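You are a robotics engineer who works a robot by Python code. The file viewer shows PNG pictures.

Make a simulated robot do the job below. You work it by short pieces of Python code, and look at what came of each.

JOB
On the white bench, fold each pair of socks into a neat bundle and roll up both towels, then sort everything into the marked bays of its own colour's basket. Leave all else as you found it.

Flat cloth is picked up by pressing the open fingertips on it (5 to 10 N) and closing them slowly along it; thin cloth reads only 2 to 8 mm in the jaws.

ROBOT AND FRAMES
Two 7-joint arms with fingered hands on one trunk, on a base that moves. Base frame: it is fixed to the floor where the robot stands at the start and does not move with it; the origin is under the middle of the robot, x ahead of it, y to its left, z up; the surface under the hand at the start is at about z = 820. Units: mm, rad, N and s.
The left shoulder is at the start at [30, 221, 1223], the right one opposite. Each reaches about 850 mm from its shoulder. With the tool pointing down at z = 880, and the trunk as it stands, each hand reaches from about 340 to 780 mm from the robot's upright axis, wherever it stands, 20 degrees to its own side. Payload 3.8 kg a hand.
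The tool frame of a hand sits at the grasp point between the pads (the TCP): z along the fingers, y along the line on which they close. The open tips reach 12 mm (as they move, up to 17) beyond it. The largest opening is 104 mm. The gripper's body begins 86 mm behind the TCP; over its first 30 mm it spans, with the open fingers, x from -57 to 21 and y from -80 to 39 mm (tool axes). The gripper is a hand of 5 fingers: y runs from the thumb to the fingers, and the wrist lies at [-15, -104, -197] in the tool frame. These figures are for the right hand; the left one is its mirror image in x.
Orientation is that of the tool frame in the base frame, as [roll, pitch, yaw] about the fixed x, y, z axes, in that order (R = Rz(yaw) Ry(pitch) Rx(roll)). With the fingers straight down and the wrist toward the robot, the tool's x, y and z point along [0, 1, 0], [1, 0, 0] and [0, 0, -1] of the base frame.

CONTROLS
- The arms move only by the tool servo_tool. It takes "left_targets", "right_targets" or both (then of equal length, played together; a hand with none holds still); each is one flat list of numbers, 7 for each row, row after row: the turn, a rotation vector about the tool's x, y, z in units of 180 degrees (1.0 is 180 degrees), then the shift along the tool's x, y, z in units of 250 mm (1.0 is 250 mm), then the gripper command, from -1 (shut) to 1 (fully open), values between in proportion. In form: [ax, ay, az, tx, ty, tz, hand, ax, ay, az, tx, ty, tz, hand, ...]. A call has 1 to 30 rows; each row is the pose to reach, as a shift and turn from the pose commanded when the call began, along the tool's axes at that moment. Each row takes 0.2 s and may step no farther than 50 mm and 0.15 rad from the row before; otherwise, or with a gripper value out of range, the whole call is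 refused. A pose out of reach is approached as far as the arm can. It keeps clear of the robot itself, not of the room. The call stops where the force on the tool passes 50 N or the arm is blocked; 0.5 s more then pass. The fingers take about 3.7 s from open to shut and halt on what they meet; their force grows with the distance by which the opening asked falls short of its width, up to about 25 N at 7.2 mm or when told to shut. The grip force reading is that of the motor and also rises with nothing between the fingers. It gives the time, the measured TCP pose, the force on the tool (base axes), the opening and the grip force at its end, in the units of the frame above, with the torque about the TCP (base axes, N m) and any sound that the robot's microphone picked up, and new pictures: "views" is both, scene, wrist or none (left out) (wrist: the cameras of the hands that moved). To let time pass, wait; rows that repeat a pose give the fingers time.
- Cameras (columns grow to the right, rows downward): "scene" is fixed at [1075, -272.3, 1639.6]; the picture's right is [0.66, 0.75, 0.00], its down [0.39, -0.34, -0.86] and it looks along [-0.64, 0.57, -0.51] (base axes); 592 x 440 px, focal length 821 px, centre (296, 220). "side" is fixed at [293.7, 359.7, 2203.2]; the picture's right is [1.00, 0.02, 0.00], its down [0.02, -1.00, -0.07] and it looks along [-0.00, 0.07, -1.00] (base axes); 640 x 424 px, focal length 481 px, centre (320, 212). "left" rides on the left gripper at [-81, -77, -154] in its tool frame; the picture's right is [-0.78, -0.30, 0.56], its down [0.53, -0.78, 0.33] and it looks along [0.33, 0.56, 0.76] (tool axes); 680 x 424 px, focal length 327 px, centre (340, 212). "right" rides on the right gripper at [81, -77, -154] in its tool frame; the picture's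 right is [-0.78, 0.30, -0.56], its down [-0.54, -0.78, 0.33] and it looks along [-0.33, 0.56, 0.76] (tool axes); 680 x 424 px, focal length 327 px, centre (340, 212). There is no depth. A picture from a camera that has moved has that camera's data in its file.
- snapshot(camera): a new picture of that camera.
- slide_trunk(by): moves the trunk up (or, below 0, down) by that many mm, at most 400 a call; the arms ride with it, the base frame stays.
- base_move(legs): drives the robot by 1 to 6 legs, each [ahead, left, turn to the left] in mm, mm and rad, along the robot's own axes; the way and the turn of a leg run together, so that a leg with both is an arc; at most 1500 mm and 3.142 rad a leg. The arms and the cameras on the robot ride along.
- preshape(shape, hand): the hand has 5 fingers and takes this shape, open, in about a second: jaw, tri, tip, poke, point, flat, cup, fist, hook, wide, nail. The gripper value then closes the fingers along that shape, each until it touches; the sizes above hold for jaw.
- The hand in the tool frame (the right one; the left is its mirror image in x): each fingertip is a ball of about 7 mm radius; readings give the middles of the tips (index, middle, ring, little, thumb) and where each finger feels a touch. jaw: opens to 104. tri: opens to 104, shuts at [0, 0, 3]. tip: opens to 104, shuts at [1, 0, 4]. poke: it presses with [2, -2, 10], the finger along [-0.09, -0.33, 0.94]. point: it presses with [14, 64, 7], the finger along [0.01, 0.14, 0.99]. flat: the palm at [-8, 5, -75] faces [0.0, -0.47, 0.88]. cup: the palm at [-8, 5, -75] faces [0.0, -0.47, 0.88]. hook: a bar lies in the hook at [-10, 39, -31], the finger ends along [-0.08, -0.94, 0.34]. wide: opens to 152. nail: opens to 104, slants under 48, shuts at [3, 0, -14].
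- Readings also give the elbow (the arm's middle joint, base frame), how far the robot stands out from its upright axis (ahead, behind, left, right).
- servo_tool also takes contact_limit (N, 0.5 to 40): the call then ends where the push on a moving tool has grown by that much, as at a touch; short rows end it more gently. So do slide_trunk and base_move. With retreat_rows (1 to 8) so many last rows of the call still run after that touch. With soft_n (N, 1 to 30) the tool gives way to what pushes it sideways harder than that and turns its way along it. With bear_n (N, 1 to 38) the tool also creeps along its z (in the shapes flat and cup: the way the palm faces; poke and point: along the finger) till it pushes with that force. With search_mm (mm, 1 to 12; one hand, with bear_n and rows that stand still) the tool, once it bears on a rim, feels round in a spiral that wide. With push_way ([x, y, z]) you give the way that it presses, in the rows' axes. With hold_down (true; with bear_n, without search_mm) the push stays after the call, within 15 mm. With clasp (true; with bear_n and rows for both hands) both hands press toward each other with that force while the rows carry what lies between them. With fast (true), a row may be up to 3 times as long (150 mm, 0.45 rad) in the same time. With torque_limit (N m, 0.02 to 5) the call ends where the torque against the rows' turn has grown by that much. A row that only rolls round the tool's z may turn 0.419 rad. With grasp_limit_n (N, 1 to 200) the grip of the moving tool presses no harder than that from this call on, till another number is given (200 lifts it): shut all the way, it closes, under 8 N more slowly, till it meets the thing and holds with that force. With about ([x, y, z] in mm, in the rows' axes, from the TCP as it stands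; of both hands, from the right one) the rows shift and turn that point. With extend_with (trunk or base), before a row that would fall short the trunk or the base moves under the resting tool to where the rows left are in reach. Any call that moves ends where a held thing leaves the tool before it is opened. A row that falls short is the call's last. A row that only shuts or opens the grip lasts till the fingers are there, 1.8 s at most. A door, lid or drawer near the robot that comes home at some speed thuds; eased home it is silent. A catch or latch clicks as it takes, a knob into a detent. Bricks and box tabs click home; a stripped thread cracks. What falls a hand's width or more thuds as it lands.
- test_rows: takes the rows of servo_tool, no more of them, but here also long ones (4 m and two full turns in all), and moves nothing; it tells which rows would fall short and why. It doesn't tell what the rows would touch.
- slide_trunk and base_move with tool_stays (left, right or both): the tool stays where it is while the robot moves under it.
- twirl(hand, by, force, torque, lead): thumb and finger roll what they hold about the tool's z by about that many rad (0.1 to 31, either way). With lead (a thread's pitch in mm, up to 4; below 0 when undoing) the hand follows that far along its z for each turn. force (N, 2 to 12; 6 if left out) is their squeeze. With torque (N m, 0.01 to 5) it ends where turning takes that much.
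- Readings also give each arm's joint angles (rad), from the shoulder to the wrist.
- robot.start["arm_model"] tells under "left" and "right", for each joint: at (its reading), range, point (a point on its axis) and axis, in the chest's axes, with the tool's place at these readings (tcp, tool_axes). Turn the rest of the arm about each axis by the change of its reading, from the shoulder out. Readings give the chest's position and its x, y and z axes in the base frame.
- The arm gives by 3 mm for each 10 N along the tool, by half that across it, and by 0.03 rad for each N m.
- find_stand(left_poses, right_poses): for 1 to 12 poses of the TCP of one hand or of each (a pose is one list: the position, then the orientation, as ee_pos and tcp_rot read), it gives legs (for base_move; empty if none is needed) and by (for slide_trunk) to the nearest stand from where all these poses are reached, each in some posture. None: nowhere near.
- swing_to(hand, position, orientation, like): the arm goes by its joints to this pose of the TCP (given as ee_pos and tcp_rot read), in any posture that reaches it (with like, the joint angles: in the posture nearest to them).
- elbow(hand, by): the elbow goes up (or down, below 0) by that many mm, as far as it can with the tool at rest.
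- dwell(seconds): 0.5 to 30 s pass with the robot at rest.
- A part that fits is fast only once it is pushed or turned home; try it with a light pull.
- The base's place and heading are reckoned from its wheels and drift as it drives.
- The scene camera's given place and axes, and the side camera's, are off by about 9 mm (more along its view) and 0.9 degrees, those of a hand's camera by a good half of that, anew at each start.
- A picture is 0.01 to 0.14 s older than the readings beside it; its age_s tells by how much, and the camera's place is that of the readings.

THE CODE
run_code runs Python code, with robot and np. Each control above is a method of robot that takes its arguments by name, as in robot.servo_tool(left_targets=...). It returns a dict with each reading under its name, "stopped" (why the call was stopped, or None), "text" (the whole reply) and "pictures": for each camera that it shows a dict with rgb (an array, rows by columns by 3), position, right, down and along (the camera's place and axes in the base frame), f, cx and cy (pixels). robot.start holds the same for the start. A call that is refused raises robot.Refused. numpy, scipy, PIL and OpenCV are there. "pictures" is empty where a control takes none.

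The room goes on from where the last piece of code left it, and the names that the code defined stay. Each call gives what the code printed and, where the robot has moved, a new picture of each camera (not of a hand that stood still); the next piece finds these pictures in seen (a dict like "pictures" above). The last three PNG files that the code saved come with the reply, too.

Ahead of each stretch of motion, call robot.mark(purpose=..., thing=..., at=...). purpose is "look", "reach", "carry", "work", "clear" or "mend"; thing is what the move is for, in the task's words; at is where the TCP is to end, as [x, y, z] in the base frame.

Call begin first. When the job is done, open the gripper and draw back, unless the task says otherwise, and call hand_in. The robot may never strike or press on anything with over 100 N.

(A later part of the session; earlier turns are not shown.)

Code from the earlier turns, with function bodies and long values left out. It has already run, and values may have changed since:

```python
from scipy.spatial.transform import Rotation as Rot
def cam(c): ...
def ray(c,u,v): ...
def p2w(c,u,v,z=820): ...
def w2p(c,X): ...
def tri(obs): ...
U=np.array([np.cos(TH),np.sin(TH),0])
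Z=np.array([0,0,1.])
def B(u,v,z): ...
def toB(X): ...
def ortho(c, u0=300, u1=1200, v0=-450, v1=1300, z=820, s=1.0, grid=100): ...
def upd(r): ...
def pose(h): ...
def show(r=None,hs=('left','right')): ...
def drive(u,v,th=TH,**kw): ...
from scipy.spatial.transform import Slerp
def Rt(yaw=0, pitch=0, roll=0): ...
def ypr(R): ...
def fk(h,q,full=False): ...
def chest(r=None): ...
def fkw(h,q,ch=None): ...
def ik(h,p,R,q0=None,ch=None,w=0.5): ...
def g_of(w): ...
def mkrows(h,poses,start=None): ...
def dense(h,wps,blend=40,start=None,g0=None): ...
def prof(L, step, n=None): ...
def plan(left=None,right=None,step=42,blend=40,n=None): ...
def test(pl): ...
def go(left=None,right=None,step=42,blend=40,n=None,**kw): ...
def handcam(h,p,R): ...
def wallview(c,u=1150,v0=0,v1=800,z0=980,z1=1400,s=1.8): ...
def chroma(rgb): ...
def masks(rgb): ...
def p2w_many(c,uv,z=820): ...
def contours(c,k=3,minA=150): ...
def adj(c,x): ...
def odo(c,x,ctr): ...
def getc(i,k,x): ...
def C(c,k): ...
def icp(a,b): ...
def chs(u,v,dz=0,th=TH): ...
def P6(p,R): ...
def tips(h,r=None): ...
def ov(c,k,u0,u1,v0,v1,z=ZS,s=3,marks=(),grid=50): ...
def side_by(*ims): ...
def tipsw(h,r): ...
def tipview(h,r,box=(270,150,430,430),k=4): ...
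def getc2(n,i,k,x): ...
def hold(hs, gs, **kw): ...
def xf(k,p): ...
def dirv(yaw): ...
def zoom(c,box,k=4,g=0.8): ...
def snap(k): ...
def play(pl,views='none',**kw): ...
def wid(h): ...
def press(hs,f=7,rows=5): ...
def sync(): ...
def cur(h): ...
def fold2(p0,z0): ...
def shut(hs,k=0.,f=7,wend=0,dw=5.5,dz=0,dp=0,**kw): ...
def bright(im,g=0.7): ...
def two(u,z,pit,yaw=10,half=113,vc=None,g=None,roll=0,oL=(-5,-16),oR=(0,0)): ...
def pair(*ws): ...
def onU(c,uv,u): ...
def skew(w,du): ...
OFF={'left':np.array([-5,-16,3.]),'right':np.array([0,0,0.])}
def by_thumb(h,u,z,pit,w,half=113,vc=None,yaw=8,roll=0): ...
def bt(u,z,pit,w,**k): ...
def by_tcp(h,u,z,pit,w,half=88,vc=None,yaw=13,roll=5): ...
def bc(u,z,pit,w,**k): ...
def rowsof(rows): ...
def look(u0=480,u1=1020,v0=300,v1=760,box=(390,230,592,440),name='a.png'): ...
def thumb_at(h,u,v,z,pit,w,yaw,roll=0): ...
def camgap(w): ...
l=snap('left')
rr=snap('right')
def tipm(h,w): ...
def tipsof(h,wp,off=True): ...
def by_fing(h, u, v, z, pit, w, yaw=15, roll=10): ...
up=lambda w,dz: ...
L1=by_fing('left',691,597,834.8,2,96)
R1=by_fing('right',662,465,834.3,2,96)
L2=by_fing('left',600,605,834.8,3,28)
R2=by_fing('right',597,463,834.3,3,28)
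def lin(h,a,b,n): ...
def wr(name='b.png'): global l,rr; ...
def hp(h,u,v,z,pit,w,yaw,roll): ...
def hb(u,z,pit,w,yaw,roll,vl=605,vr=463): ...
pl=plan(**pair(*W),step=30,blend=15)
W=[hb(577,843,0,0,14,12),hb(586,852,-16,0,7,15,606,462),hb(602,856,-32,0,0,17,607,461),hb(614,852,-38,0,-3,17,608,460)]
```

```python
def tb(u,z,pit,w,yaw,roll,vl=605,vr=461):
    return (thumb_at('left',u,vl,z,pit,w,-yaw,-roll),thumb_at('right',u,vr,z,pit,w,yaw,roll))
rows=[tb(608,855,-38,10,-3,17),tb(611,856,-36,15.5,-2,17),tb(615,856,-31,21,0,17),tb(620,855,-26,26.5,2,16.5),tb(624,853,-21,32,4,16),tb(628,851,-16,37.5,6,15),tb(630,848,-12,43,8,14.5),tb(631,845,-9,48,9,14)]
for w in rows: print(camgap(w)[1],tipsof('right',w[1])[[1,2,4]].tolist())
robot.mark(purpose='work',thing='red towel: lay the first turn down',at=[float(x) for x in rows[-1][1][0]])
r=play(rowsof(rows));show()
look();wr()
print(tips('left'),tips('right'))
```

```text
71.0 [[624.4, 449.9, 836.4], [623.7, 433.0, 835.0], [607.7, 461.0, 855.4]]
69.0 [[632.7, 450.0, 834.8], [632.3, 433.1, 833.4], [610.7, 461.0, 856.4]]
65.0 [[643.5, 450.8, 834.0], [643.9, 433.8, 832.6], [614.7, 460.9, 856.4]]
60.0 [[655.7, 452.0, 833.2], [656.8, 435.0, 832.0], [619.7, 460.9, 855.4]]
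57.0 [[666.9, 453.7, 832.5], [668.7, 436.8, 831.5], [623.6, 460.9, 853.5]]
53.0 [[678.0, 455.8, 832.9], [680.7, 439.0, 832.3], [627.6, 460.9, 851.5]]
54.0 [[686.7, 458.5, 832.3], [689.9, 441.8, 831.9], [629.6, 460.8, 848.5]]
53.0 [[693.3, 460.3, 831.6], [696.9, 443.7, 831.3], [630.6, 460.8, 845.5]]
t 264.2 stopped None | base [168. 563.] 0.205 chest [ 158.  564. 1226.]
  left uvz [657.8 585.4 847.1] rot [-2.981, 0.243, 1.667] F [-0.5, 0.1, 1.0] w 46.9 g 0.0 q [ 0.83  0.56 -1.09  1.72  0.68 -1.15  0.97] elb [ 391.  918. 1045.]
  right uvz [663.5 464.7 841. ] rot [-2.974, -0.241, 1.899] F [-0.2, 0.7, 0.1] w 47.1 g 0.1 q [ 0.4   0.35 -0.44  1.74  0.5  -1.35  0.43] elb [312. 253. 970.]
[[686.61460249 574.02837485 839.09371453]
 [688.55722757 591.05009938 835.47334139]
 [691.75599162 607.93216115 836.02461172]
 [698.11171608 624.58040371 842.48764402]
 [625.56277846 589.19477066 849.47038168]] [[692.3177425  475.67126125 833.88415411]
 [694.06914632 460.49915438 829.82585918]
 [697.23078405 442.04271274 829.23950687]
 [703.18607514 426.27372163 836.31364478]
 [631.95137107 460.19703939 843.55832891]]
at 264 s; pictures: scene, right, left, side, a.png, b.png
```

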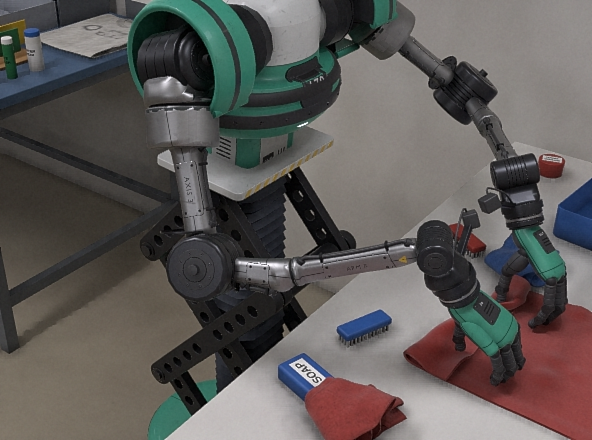

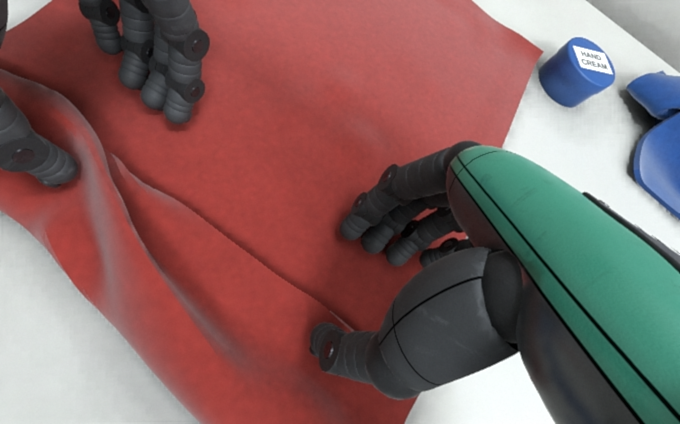

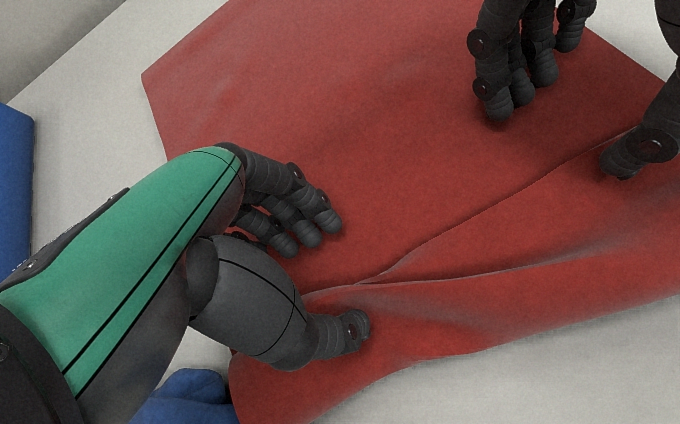

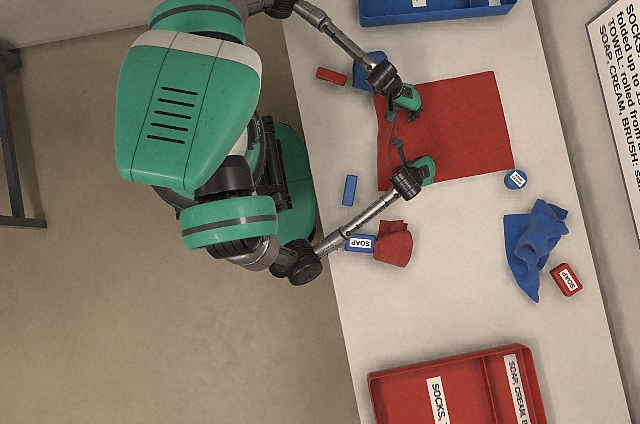

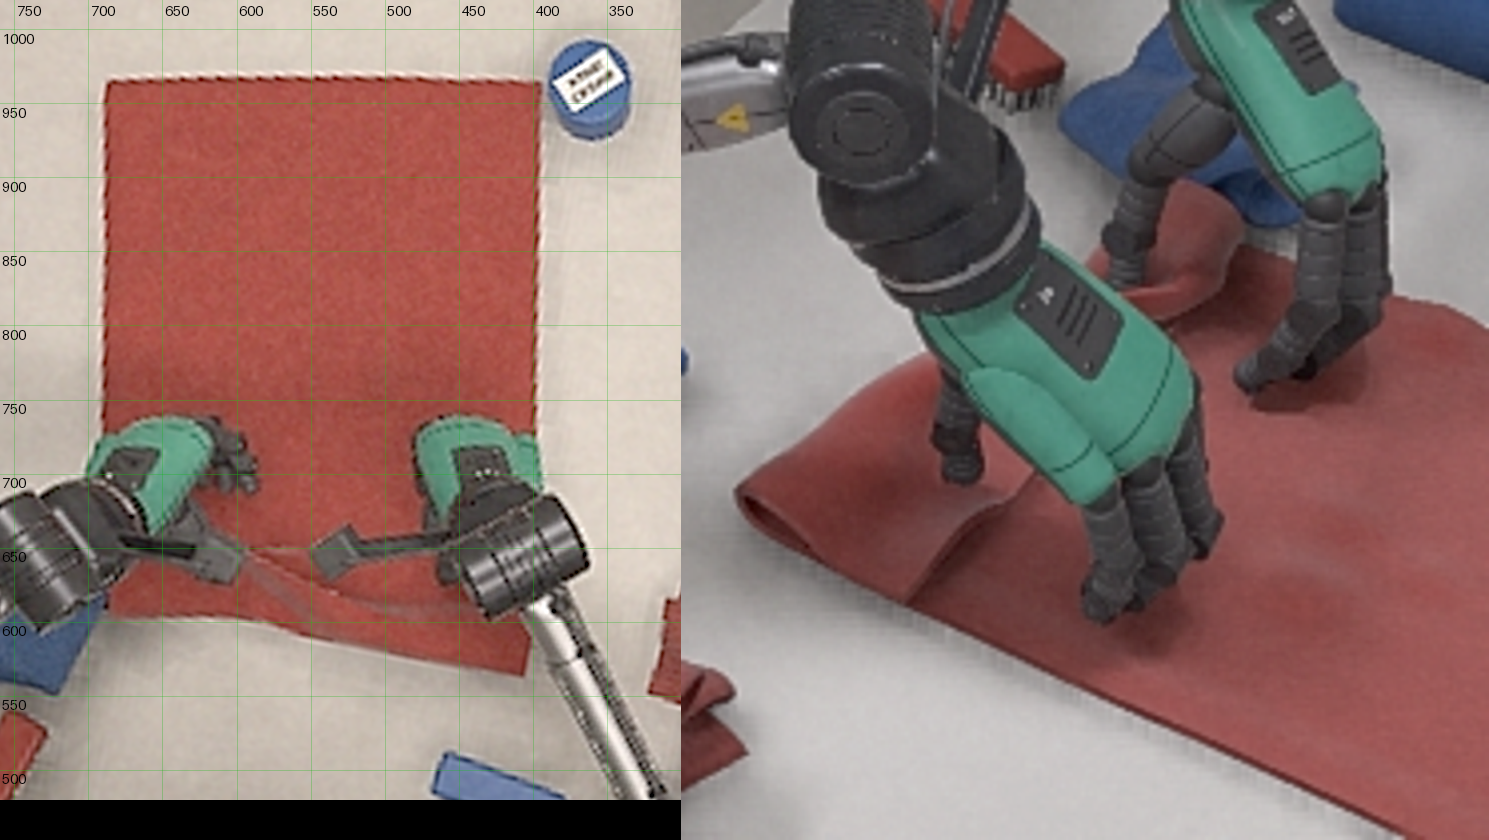

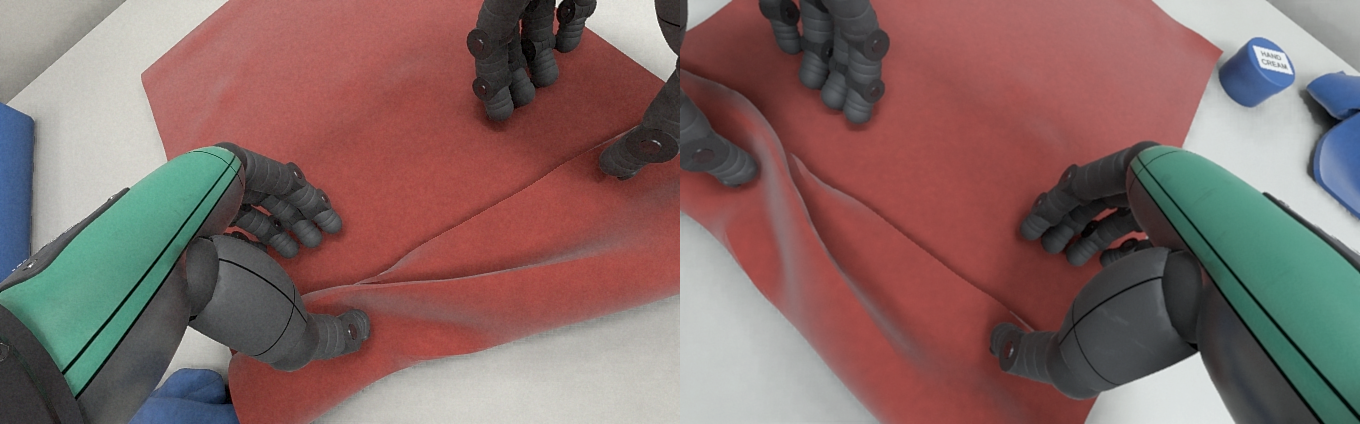

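```python
robot.mark(purpose='mend',thing='red towel: let the uneven turn lie back',at=[float(x) for x in B(650,595,885)])
w=[thumb_at('left',618,606,858,-6,48,-11,-13),thumb_at('left',606,608,890,0,48,-13,-12)]
print([camgap((x,pose('right'))) for x in w])
r=go(left=w,step=22,blend=10);show()
look();wr()
```

```text
[array([-31.,  55.,  16.]), array([-63.,  59.,  44.])]
t 265.5 stopped None | base [168. 563.] 0.205 chest [ 158.  564. 1226.]
  left uvz [631.2 585.6 895.9] rot [3.14, 0.208, 1.553] F [-0.1, 0.1, 0.4] w 48.3 g 0.1 q [ 0.81  0.67 -1.08  1.99  0.56 -1.18  1.01] elb [ 375.  945. 1053.]
  right uvz [663.6 464.9 840.8] rot [-2.974, -0.241, 1.899] F [-0.3, 0.7, 0.1] w 48.1 g 0.1 q [ 0.4   0.35 -0.44  1.74  0.5  -1.35  0.43] elb [312. 253. 970.]
at 266 s; pictures: scene, left, side, a.png, b.png
```

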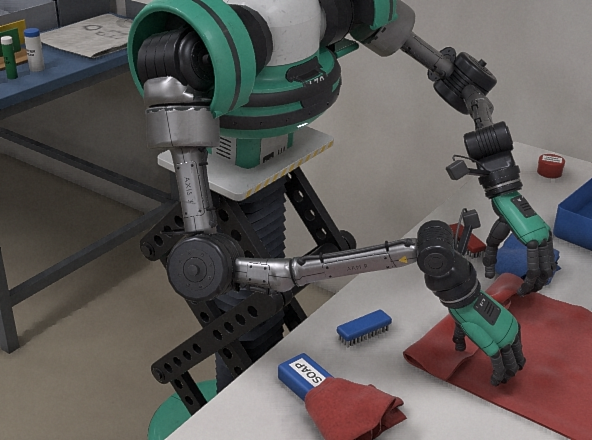

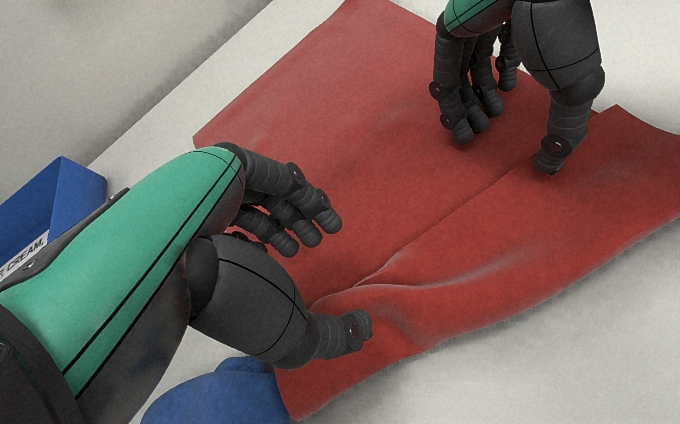

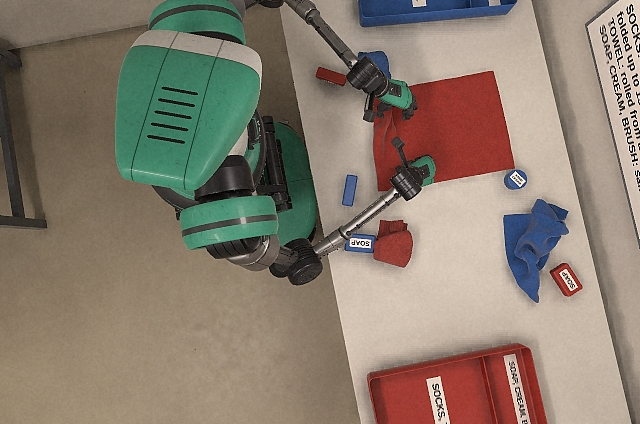

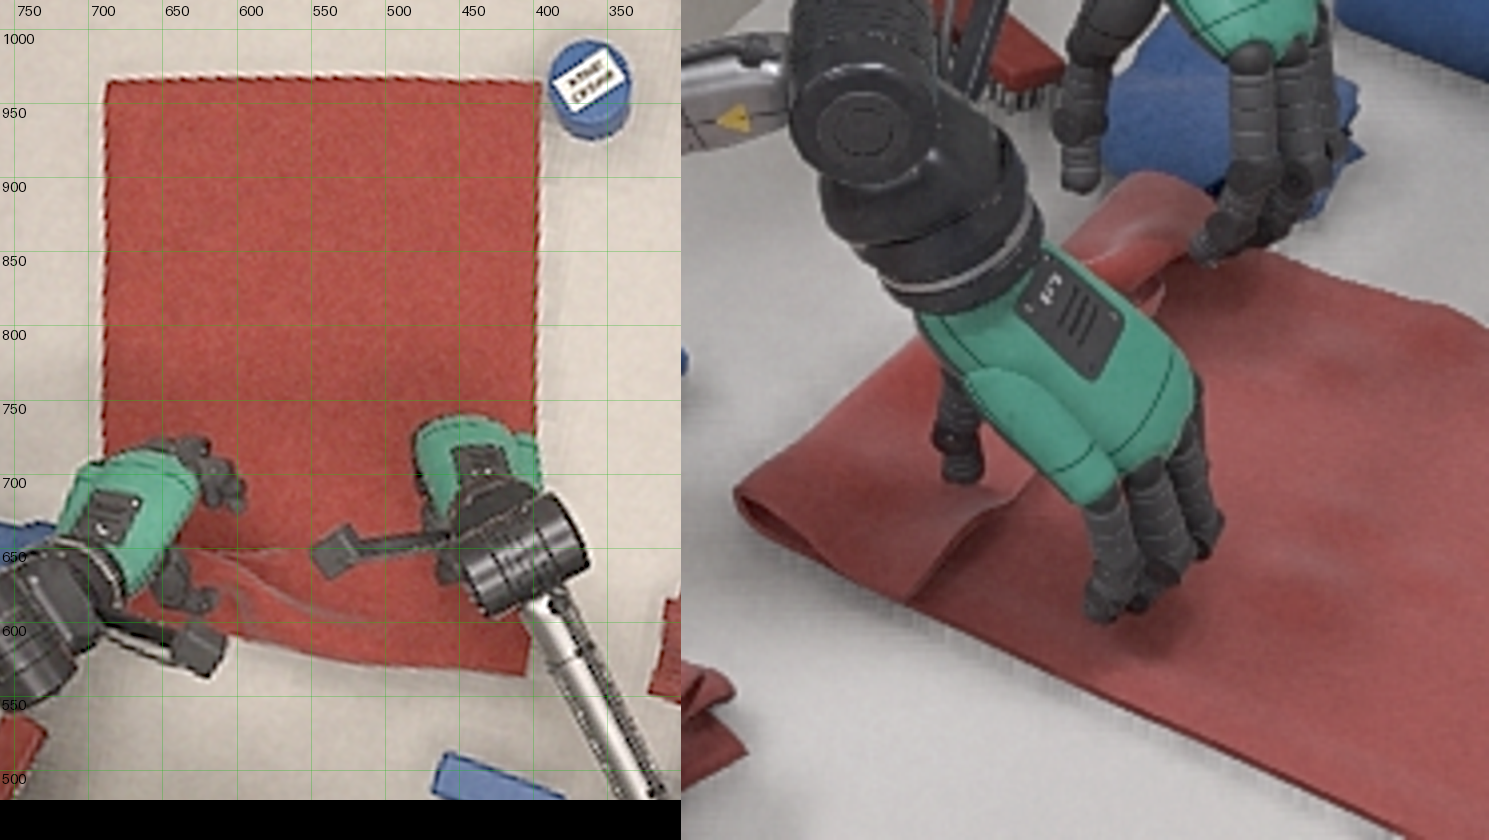

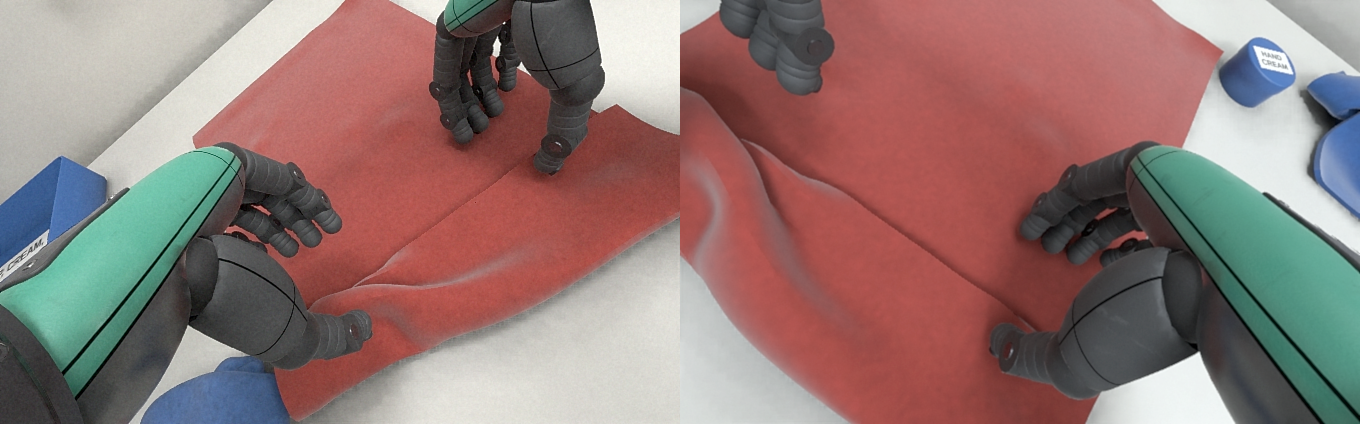

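```python
side_by(bright(ov(rr,'right',520,740,380,720,z=830,s=2.2)),bright(ov(l,'left',520,740,380,720,z=834,s=2.2))).save('c.png')
side_by(bright(zoom(l,(260,140,560,424),3)),bright(zoom(rr,(0,60,220,344),3))).save('b.png')
print(tips('left'),tips('right'))
```

```text
[[660.01578039 571.97257086 892.47029983]
 [663.8122718  588.79649834 889.44340089]
 [668.52842388 604.7378286  889.62200446]
 [674.64670571 621.47446948 898.36165431]
 [600.24593931 590.91507914 893.67341146]] [[692.35943448 475.86686743 833.68415411]
 [694.1108383  460.69476056 829.62585918]
 [697.59145042 443.29587918 828.2715084 ]
 [703.22776712 426.46932781 836.11364478]
 [631.99306305 460.39264558 843.35832891]]
at 266 s; pictures: c.png, b.png
```

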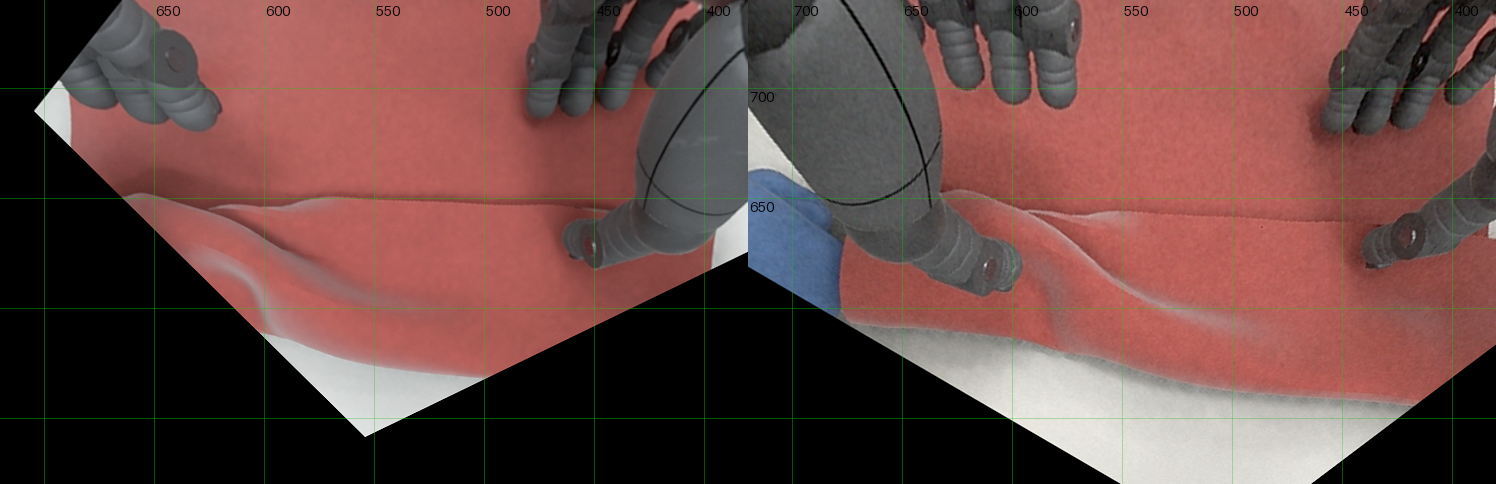

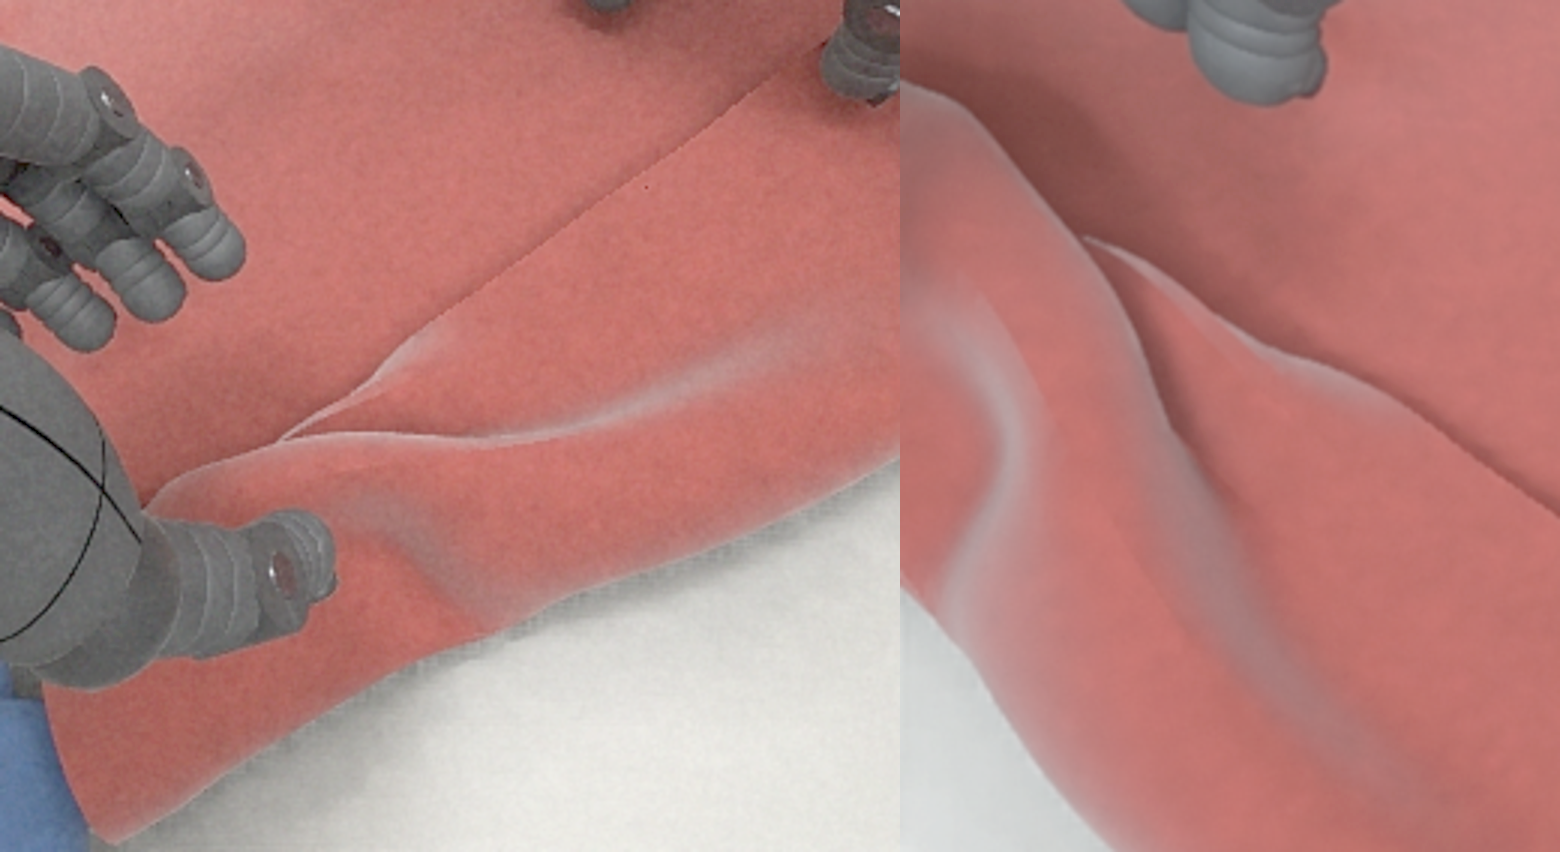

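```python
robot.mark(purpose='mend',thing='red towel: take the hem again',at=[float(x) for x in B(645,475,836)])
Lw=[thumb_at('left',655,604,880,3,42,-14,-11),thumb_at('left',664,604,847,5,42,-14,-11),thumb_at('left',628,604,845,7,42,-14,-11),thumb_at('left',624,604,839,7,42,-14,-11)]
Rw=[thumb_at('right',628,462,848,0,44,12,12),thumb_at('right',623,466,846,6,42,14,11),thumb_at('right',622,466,838,7,42,14,11)]
pl=plan(left=Lw,right=Rw,step=18,blend=6)
print([camgap(x).tolist() for x in zip(pl['left'],pl['right'])])
print(tipsof('right',Rw[-1]).tolist())
r=play(pl);show()
r=press(('left','right'),f=3,rows=3);show()
print(tips('left'),tips('right'))
look();wr()
```

```text
[[-51.0, 58.0, 41.0], [-27.0, 57.0, 36.0], [-5.0, 56.0, 32.0], [8.0, 57.0, 16.0], [18.0, 57.0, 1.0], [9.0, 58.0, 1.0], [-1.0, 59.0, 4.0], [-3.0, 59.0, 6.0]]
[[675.2, 485.4, 845.5], [679.6, 469.4, 841.9], [684.6, 453.2, 842.8], [687.5, 435.8, 854.4], [621.5, 465.8, 838.3]]
t 267.7 stopped None | base [168. 563.] 0.205 chest [ 158.  564. 1226.]
  left uvz [646.8 581.3 849.3] rot [3.015, 0.187, 1.511] F [0.3, -0.1, 1.3] w 42.8 g 0.0 q [ 0.72  0.66 -1.13  1.91  0.34 -0.98  1.03] elb [ 360.  942. 1034.]
  right uvz [649.  472.  843.1] rot [3.01, -0.185, 2.047] F [0.2, 0.4, -0.3] w 41.9 g 0.1 q [ 0.2   0.44 -0.45  1.94  0.38 -1.05  0.38] elb [256. 231. 959.]
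t 269.8 stopped None | base [168. 563.] 0.205 chest [ 158.  564. 1226.]
  left uvz [646.8 581.1 847.8] rot [3.017, 0.187, 1.511] F [0.4, 0.1, 2.7] w 40.5 g 0.0 q [ 0.72  0.66 -1.13  1.9   0.34 -0.98  1.03] elb [ 361.  940. 1033.]
  right uvz [649.1 472.8 838.8] rot [3.014, -0.185, 2.046] F [-0.3, -0.3, 2.1] w 41.9 g 0.0 q [ 0.19  0.43 -0.45  1.93  0.37 -1.04  0.38] elb [256. 232. 958.]
[[672.98794127 567.53419319 848.23395527]
 [676.83923625 584.53243222 845.04061894]
 [681.7074154  600.97653141 845.8358758 ]
 [687.14174851 617.52119078 855.47134518]
 [619.62747764 587.56485129 840.13866918]] [[674.831024   486.08473964 839.32941246]
 [679.65841687 469.72751471 836.39215681]
 [684.1541971  453.45472556 837.44775775]
 [689.31577272 436.86293117 845.9736299 ]
 [622.61845512 467.14408771 832.88663701]]
at 270 s; pictures: scene, right, left, side, a.png, b.png
```

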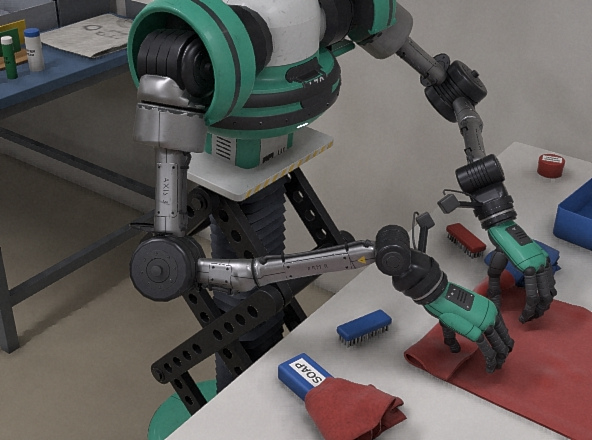

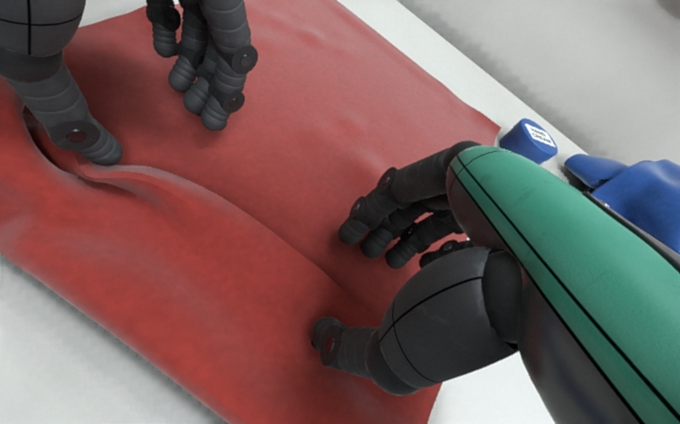

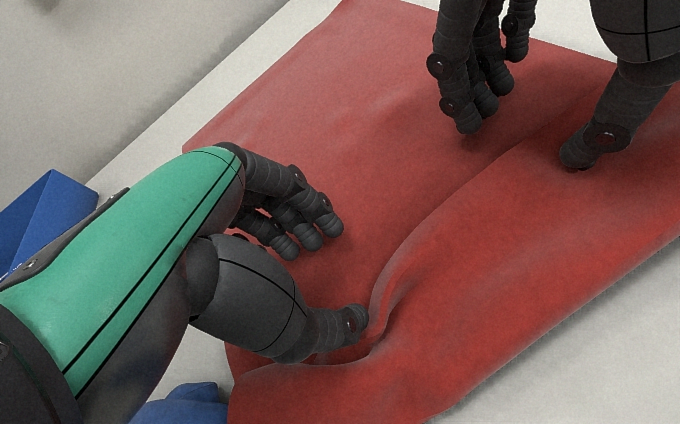

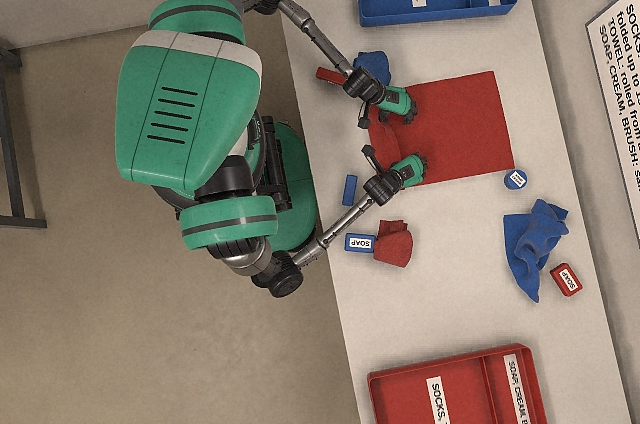

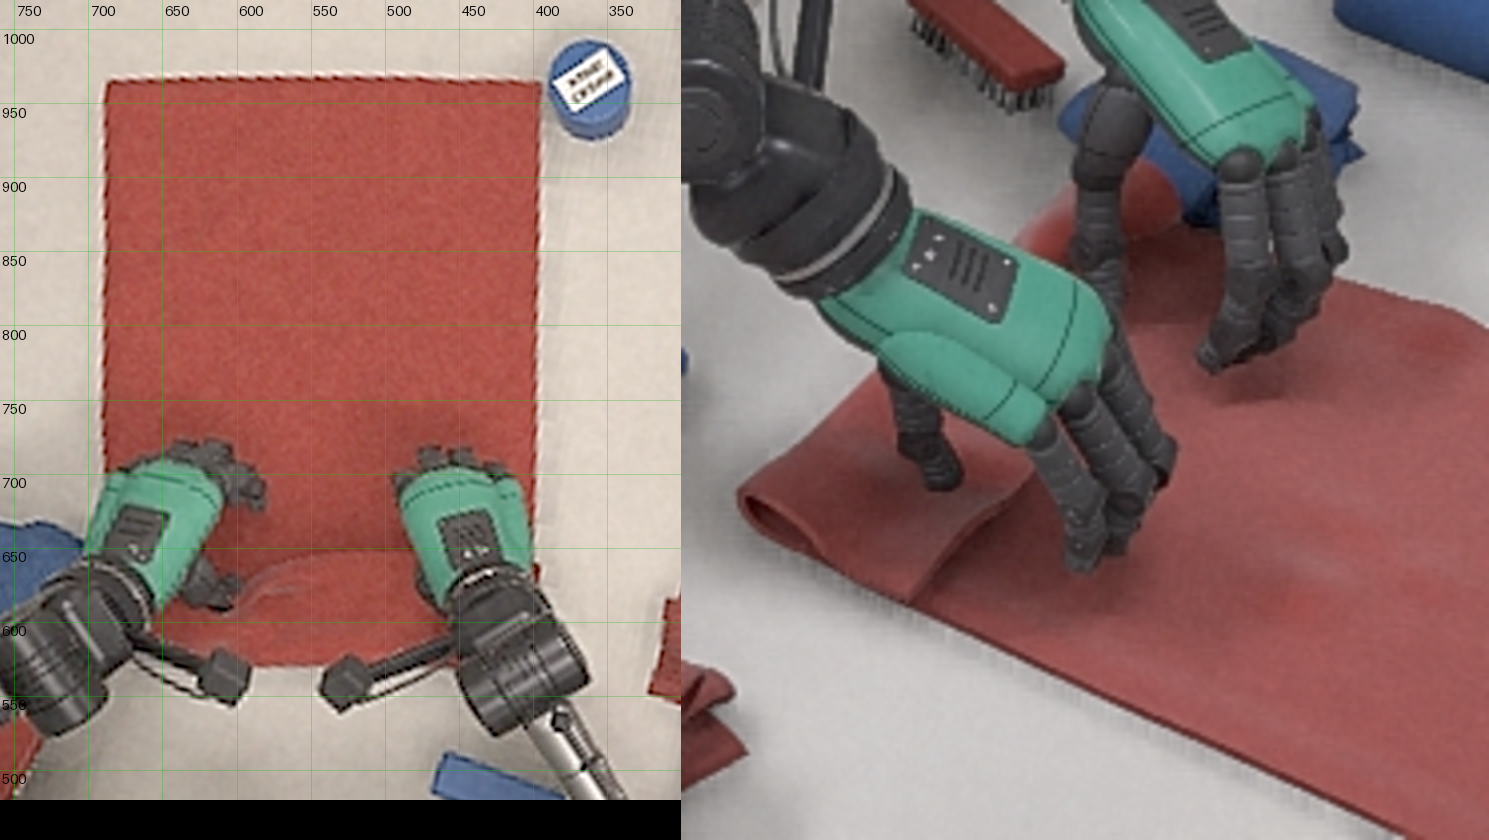

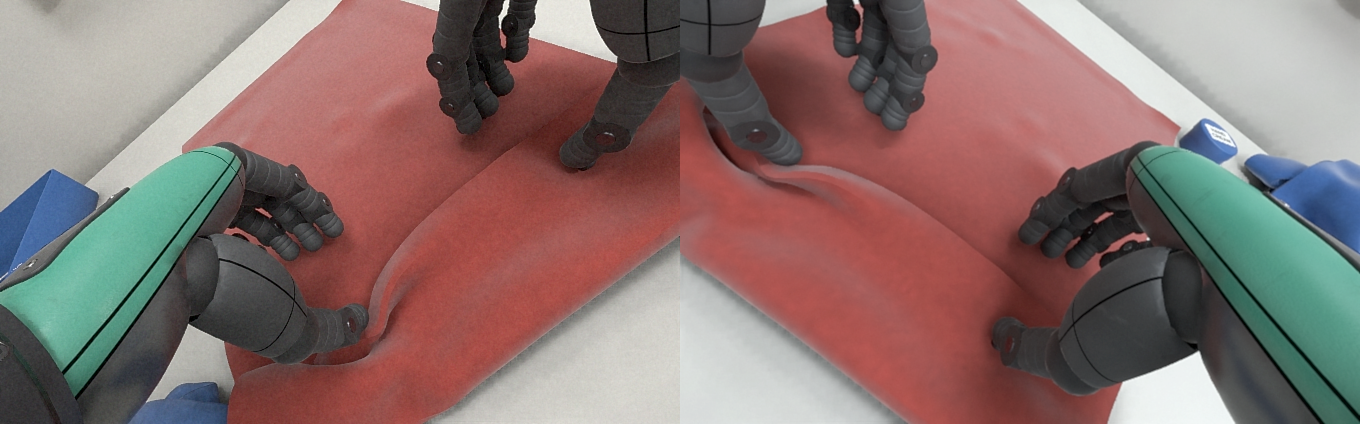

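```python
sync()
Lw=[thumb_at('left',628,602,852,7,36,-14,-13),thumb_at('left',620,598,872,6,32,-14,-14)]
print([camgap((x,pose('right'))) for x in Lw])
r=go(left=Lw,step=20,blend=8);show()
wr()
side_by(bright(ov(rr,'right',520,740,380,720,z=832,s=2.2)),bright(ov(l,'left',520,740,380,720,z=838,s=2.2))).save('c.png')
side_by(bright(zoom(l,(220,140,520,424),3)),bright(zoom(rr,(0,40,220,324),3))).save('b.png')
print(tips('left'))
```

```text
[array([ 0., 62., 25.]), array([-6., 61., 47.])]
t 270.9 stopped None | base [168. 563.] 0.205 chest [ 158.  564. 1226.]
  left uvz [637.  577.  879.8] rot [3.032, 0.246, 1.513] F [0.0, 0.0, -0.2] w 31.5 g 0.0 q [ 0.73  0.69 -1.09  1.98  0.43 -1.02  1.03] elb [ 360.  949. 1040.]
  right uvz [649.3 472.7 838.8] rot [3.014, -0.185, 2.046] F [-0.2, -0.3, 2.1] w 41.9 g 0.1 q [ 0.19  0.43 -0.45  1.93  0.37 -1.04  0.38] elb [256. 232. 958.]
[[655.29086414 565.71511579 879.19601198]
 [662.00323888 580.66297426 875.10510101]
 [665.54050763 598.62642951 875.55455104]
 [671.5349759  615.45603924 884.0939062 ]
 [617.85299523 581.11202733 875.47162127]]
at 271 s; pictures: scene, left, side, c.png, b.png
```

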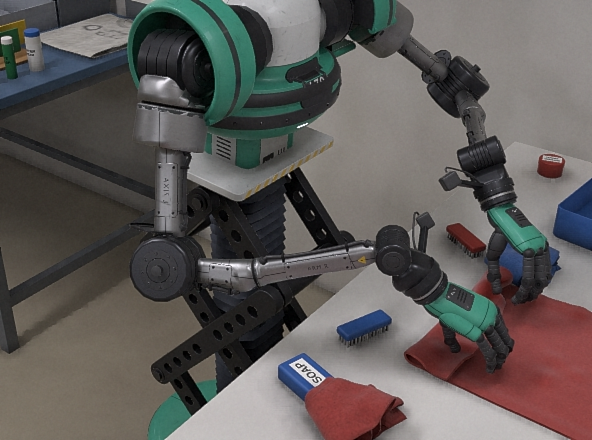

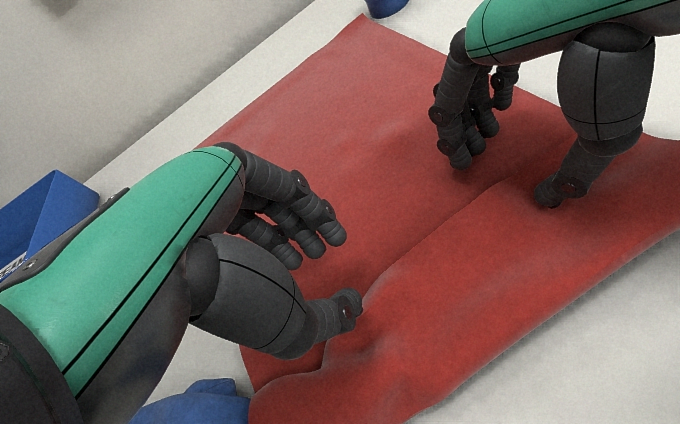

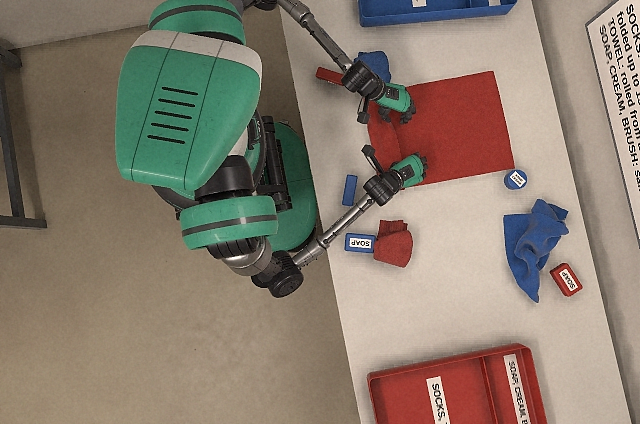

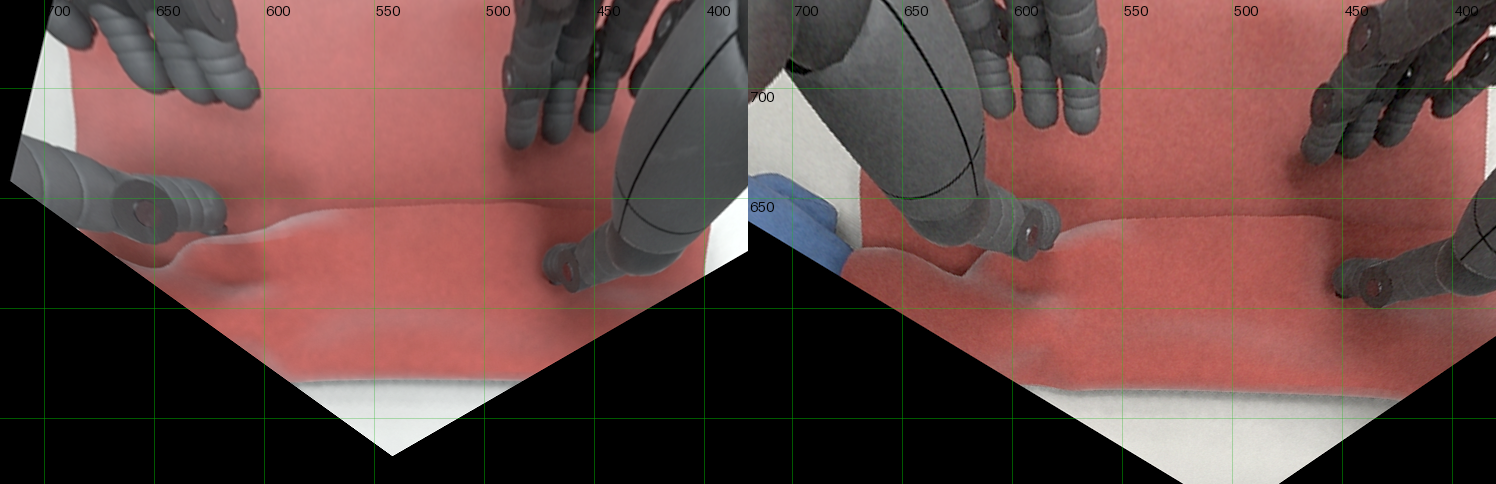

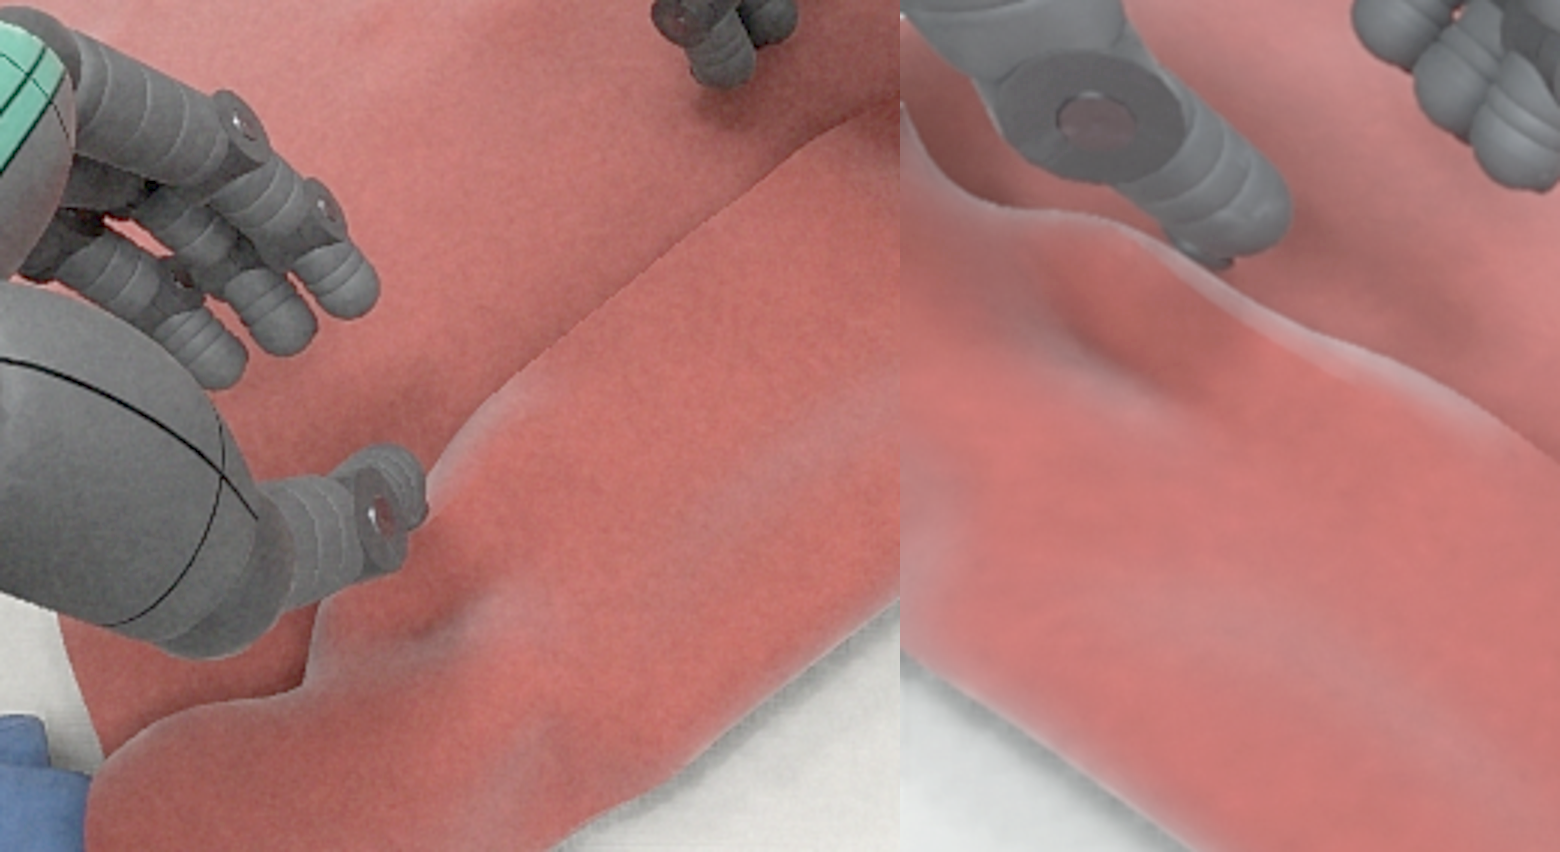

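```python
Lw=[thumb_at('left',608,600,866,6,38,-14,-12),thumb_at('left',608,600,837,6,38,-14,-11)]
r=go(left=Lw,step=18,blend=6)
r=press(('left',),f=3,rows=2);show()
print(tips('left'))
pl={}
for h,zf in (('left',838.3),('right',833.0)):
    t=tips(h)[4];w0=wid(h);n=8;rowsh=[]
    for i in range(1,n+1):
        w=max(0,w0-5.6*i);s=1 if h=='left' else -1
        f=min(1,i/2);pit=(6 if h=='left' else 7)*(1-f)+f*4.5
        R=Rt(-s*14,pit,-s*11);we=max(w,8)
        rowsh.append((B(*t)-R@np.array([0,-(we/2+7.5),3.]),R,g_of(w)))
    pl[h]=rowsh
    print(h,[tipsof(h,x,False)[[1,4],2].tolist() for x in rowsh])
```

```text
t 272.9 stopped None | base [168. 563.] 0.205 chest [ 158.  565. 1226.]
  left uvz [628.6 578.5 846. ] rot [3.036, 0.194, 1.516] F [0.3, 0.4, 3.3] w 36.8 g 0.1 q [ 0.68  0.66 -1.12  1.95  0.33 -1.02  1.05] elb [ 353.  943. 1029.]
  right uvz [649.  472.8 838.9] rot [3.014, -0.185, 2.046] F [-0.2, -0.4, 2.0] w 41.6 g 0.1 q [ 0.19  0.43 -0.45  1.93  0.37 -1.04  0.38] elb [256. 232. 958.]
[[652.24076661 565.83496079 844.46828799]
 [656.76220207 581.81222016 842.35315106]
 [662.50063703 598.20638275 843.38842743]
 [665.82438563 614.53640617 852.30375303]
 [603.50803732 584.57104159 840.98829197]]
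left [[842.2, 841.2], [841.2, 841.2], [840.7, 841.1], [840.3, 841.1], [839.9, 841.0], [839.6, 841.1], [839.4, 841.3], [839.4, 841.3]]
right [[835.1, 833.3], [833.5, 833.2], [833.1, 833.2], [832.6, 833.1], [832.2, 833.1], [831.7, 833.0], [831.5, 833.2], [831.4, 833.3]]
at 273 s; pictures: scene, left, side
```

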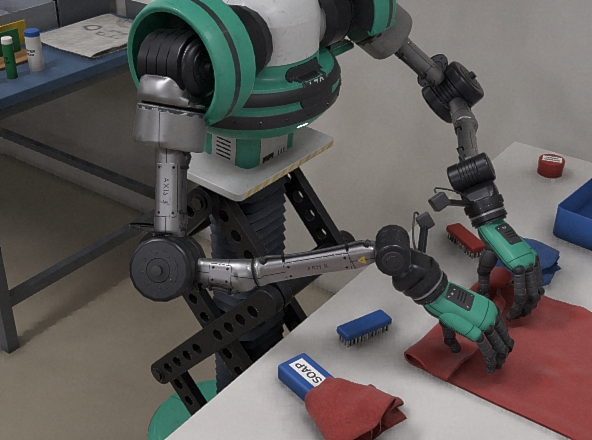

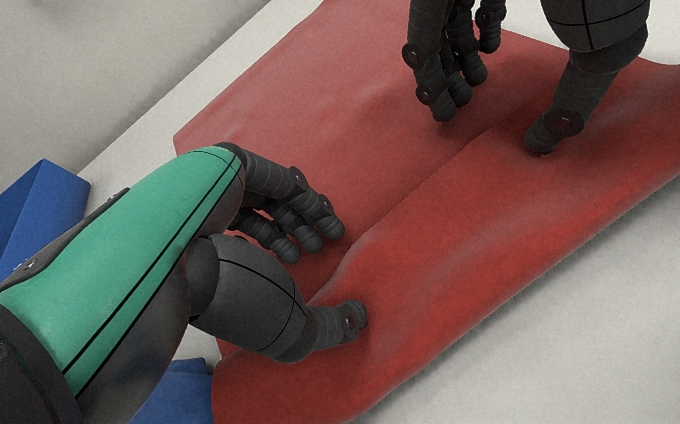

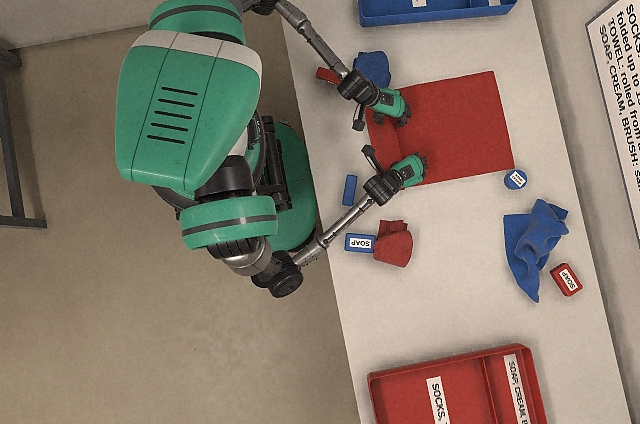

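```python
r=play(pl);show()
r=go(left=[(pose('left')[0]+Z*32,Rt(-12,0,-12),-1)],right=[(pose('right')[0]+Z*36-U*12,Rt(12,0,12),-1)],step=18);show()
look();wr()
```

```text
STOP stopped in row 8 (right hand): the held thing left the tool; the commanded pose is now the measured one
TXT ['stopped in row 8 (right hand): the held thing left the tool; the commanded pose is now the measured one']
t 275.8 stopped stopped in row 8 (right hand): the held thing left the tool; the commanded pose is now the measured one | base [168. 563.] 0.205 chest [ 158.  564. 1226.]
  left uvz [614.5 582.1 843.6] rot [3.06, 0.191, 1.52] F [-0.1, 0.0, 0.9] w 3.0 g 24.4 q [ 0.66  0.68 -1.12  1.99  0.33 -1.04  1.06] elb [ 348.  948. 1029.]
  right uvz [633.8 469.6 836. ] rot [3.058, -0.191, 2.043] F [0.1, 0.4, -0.1] w 0.0 g 0.1 q [ 0.18  0.45 -0.45  1.96  0.39 -1.08  0.39] elb [251. 227. 959.]
t 277.5 stopped None | base [168. 563.] 0.205 chest [ 158.  565. 1226.]
  left uvz [614.8 582.4 875.6] rot [-3.14, 0.21, 1.571] F [0.2, -0.1, -0.1] w 1.6 g 25.3 q [ 0.73  0.66 -1.08  2.01  0.48 -1.18  1.04] elb [ 363.  944. 1037.]
  right uvz [621.4 469.8 872.1] rot [3.14, -0.208, 1.993] F [0.3, 0.5, -0.1] w 0.0 g 4.2 q [ 0.22  0.44 -0.43  2.05  0.43 -1.29  0.46] elb [264. 228. 962.]
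at 278 s; pictures: scene, right, left, side, a.png, b.png
```

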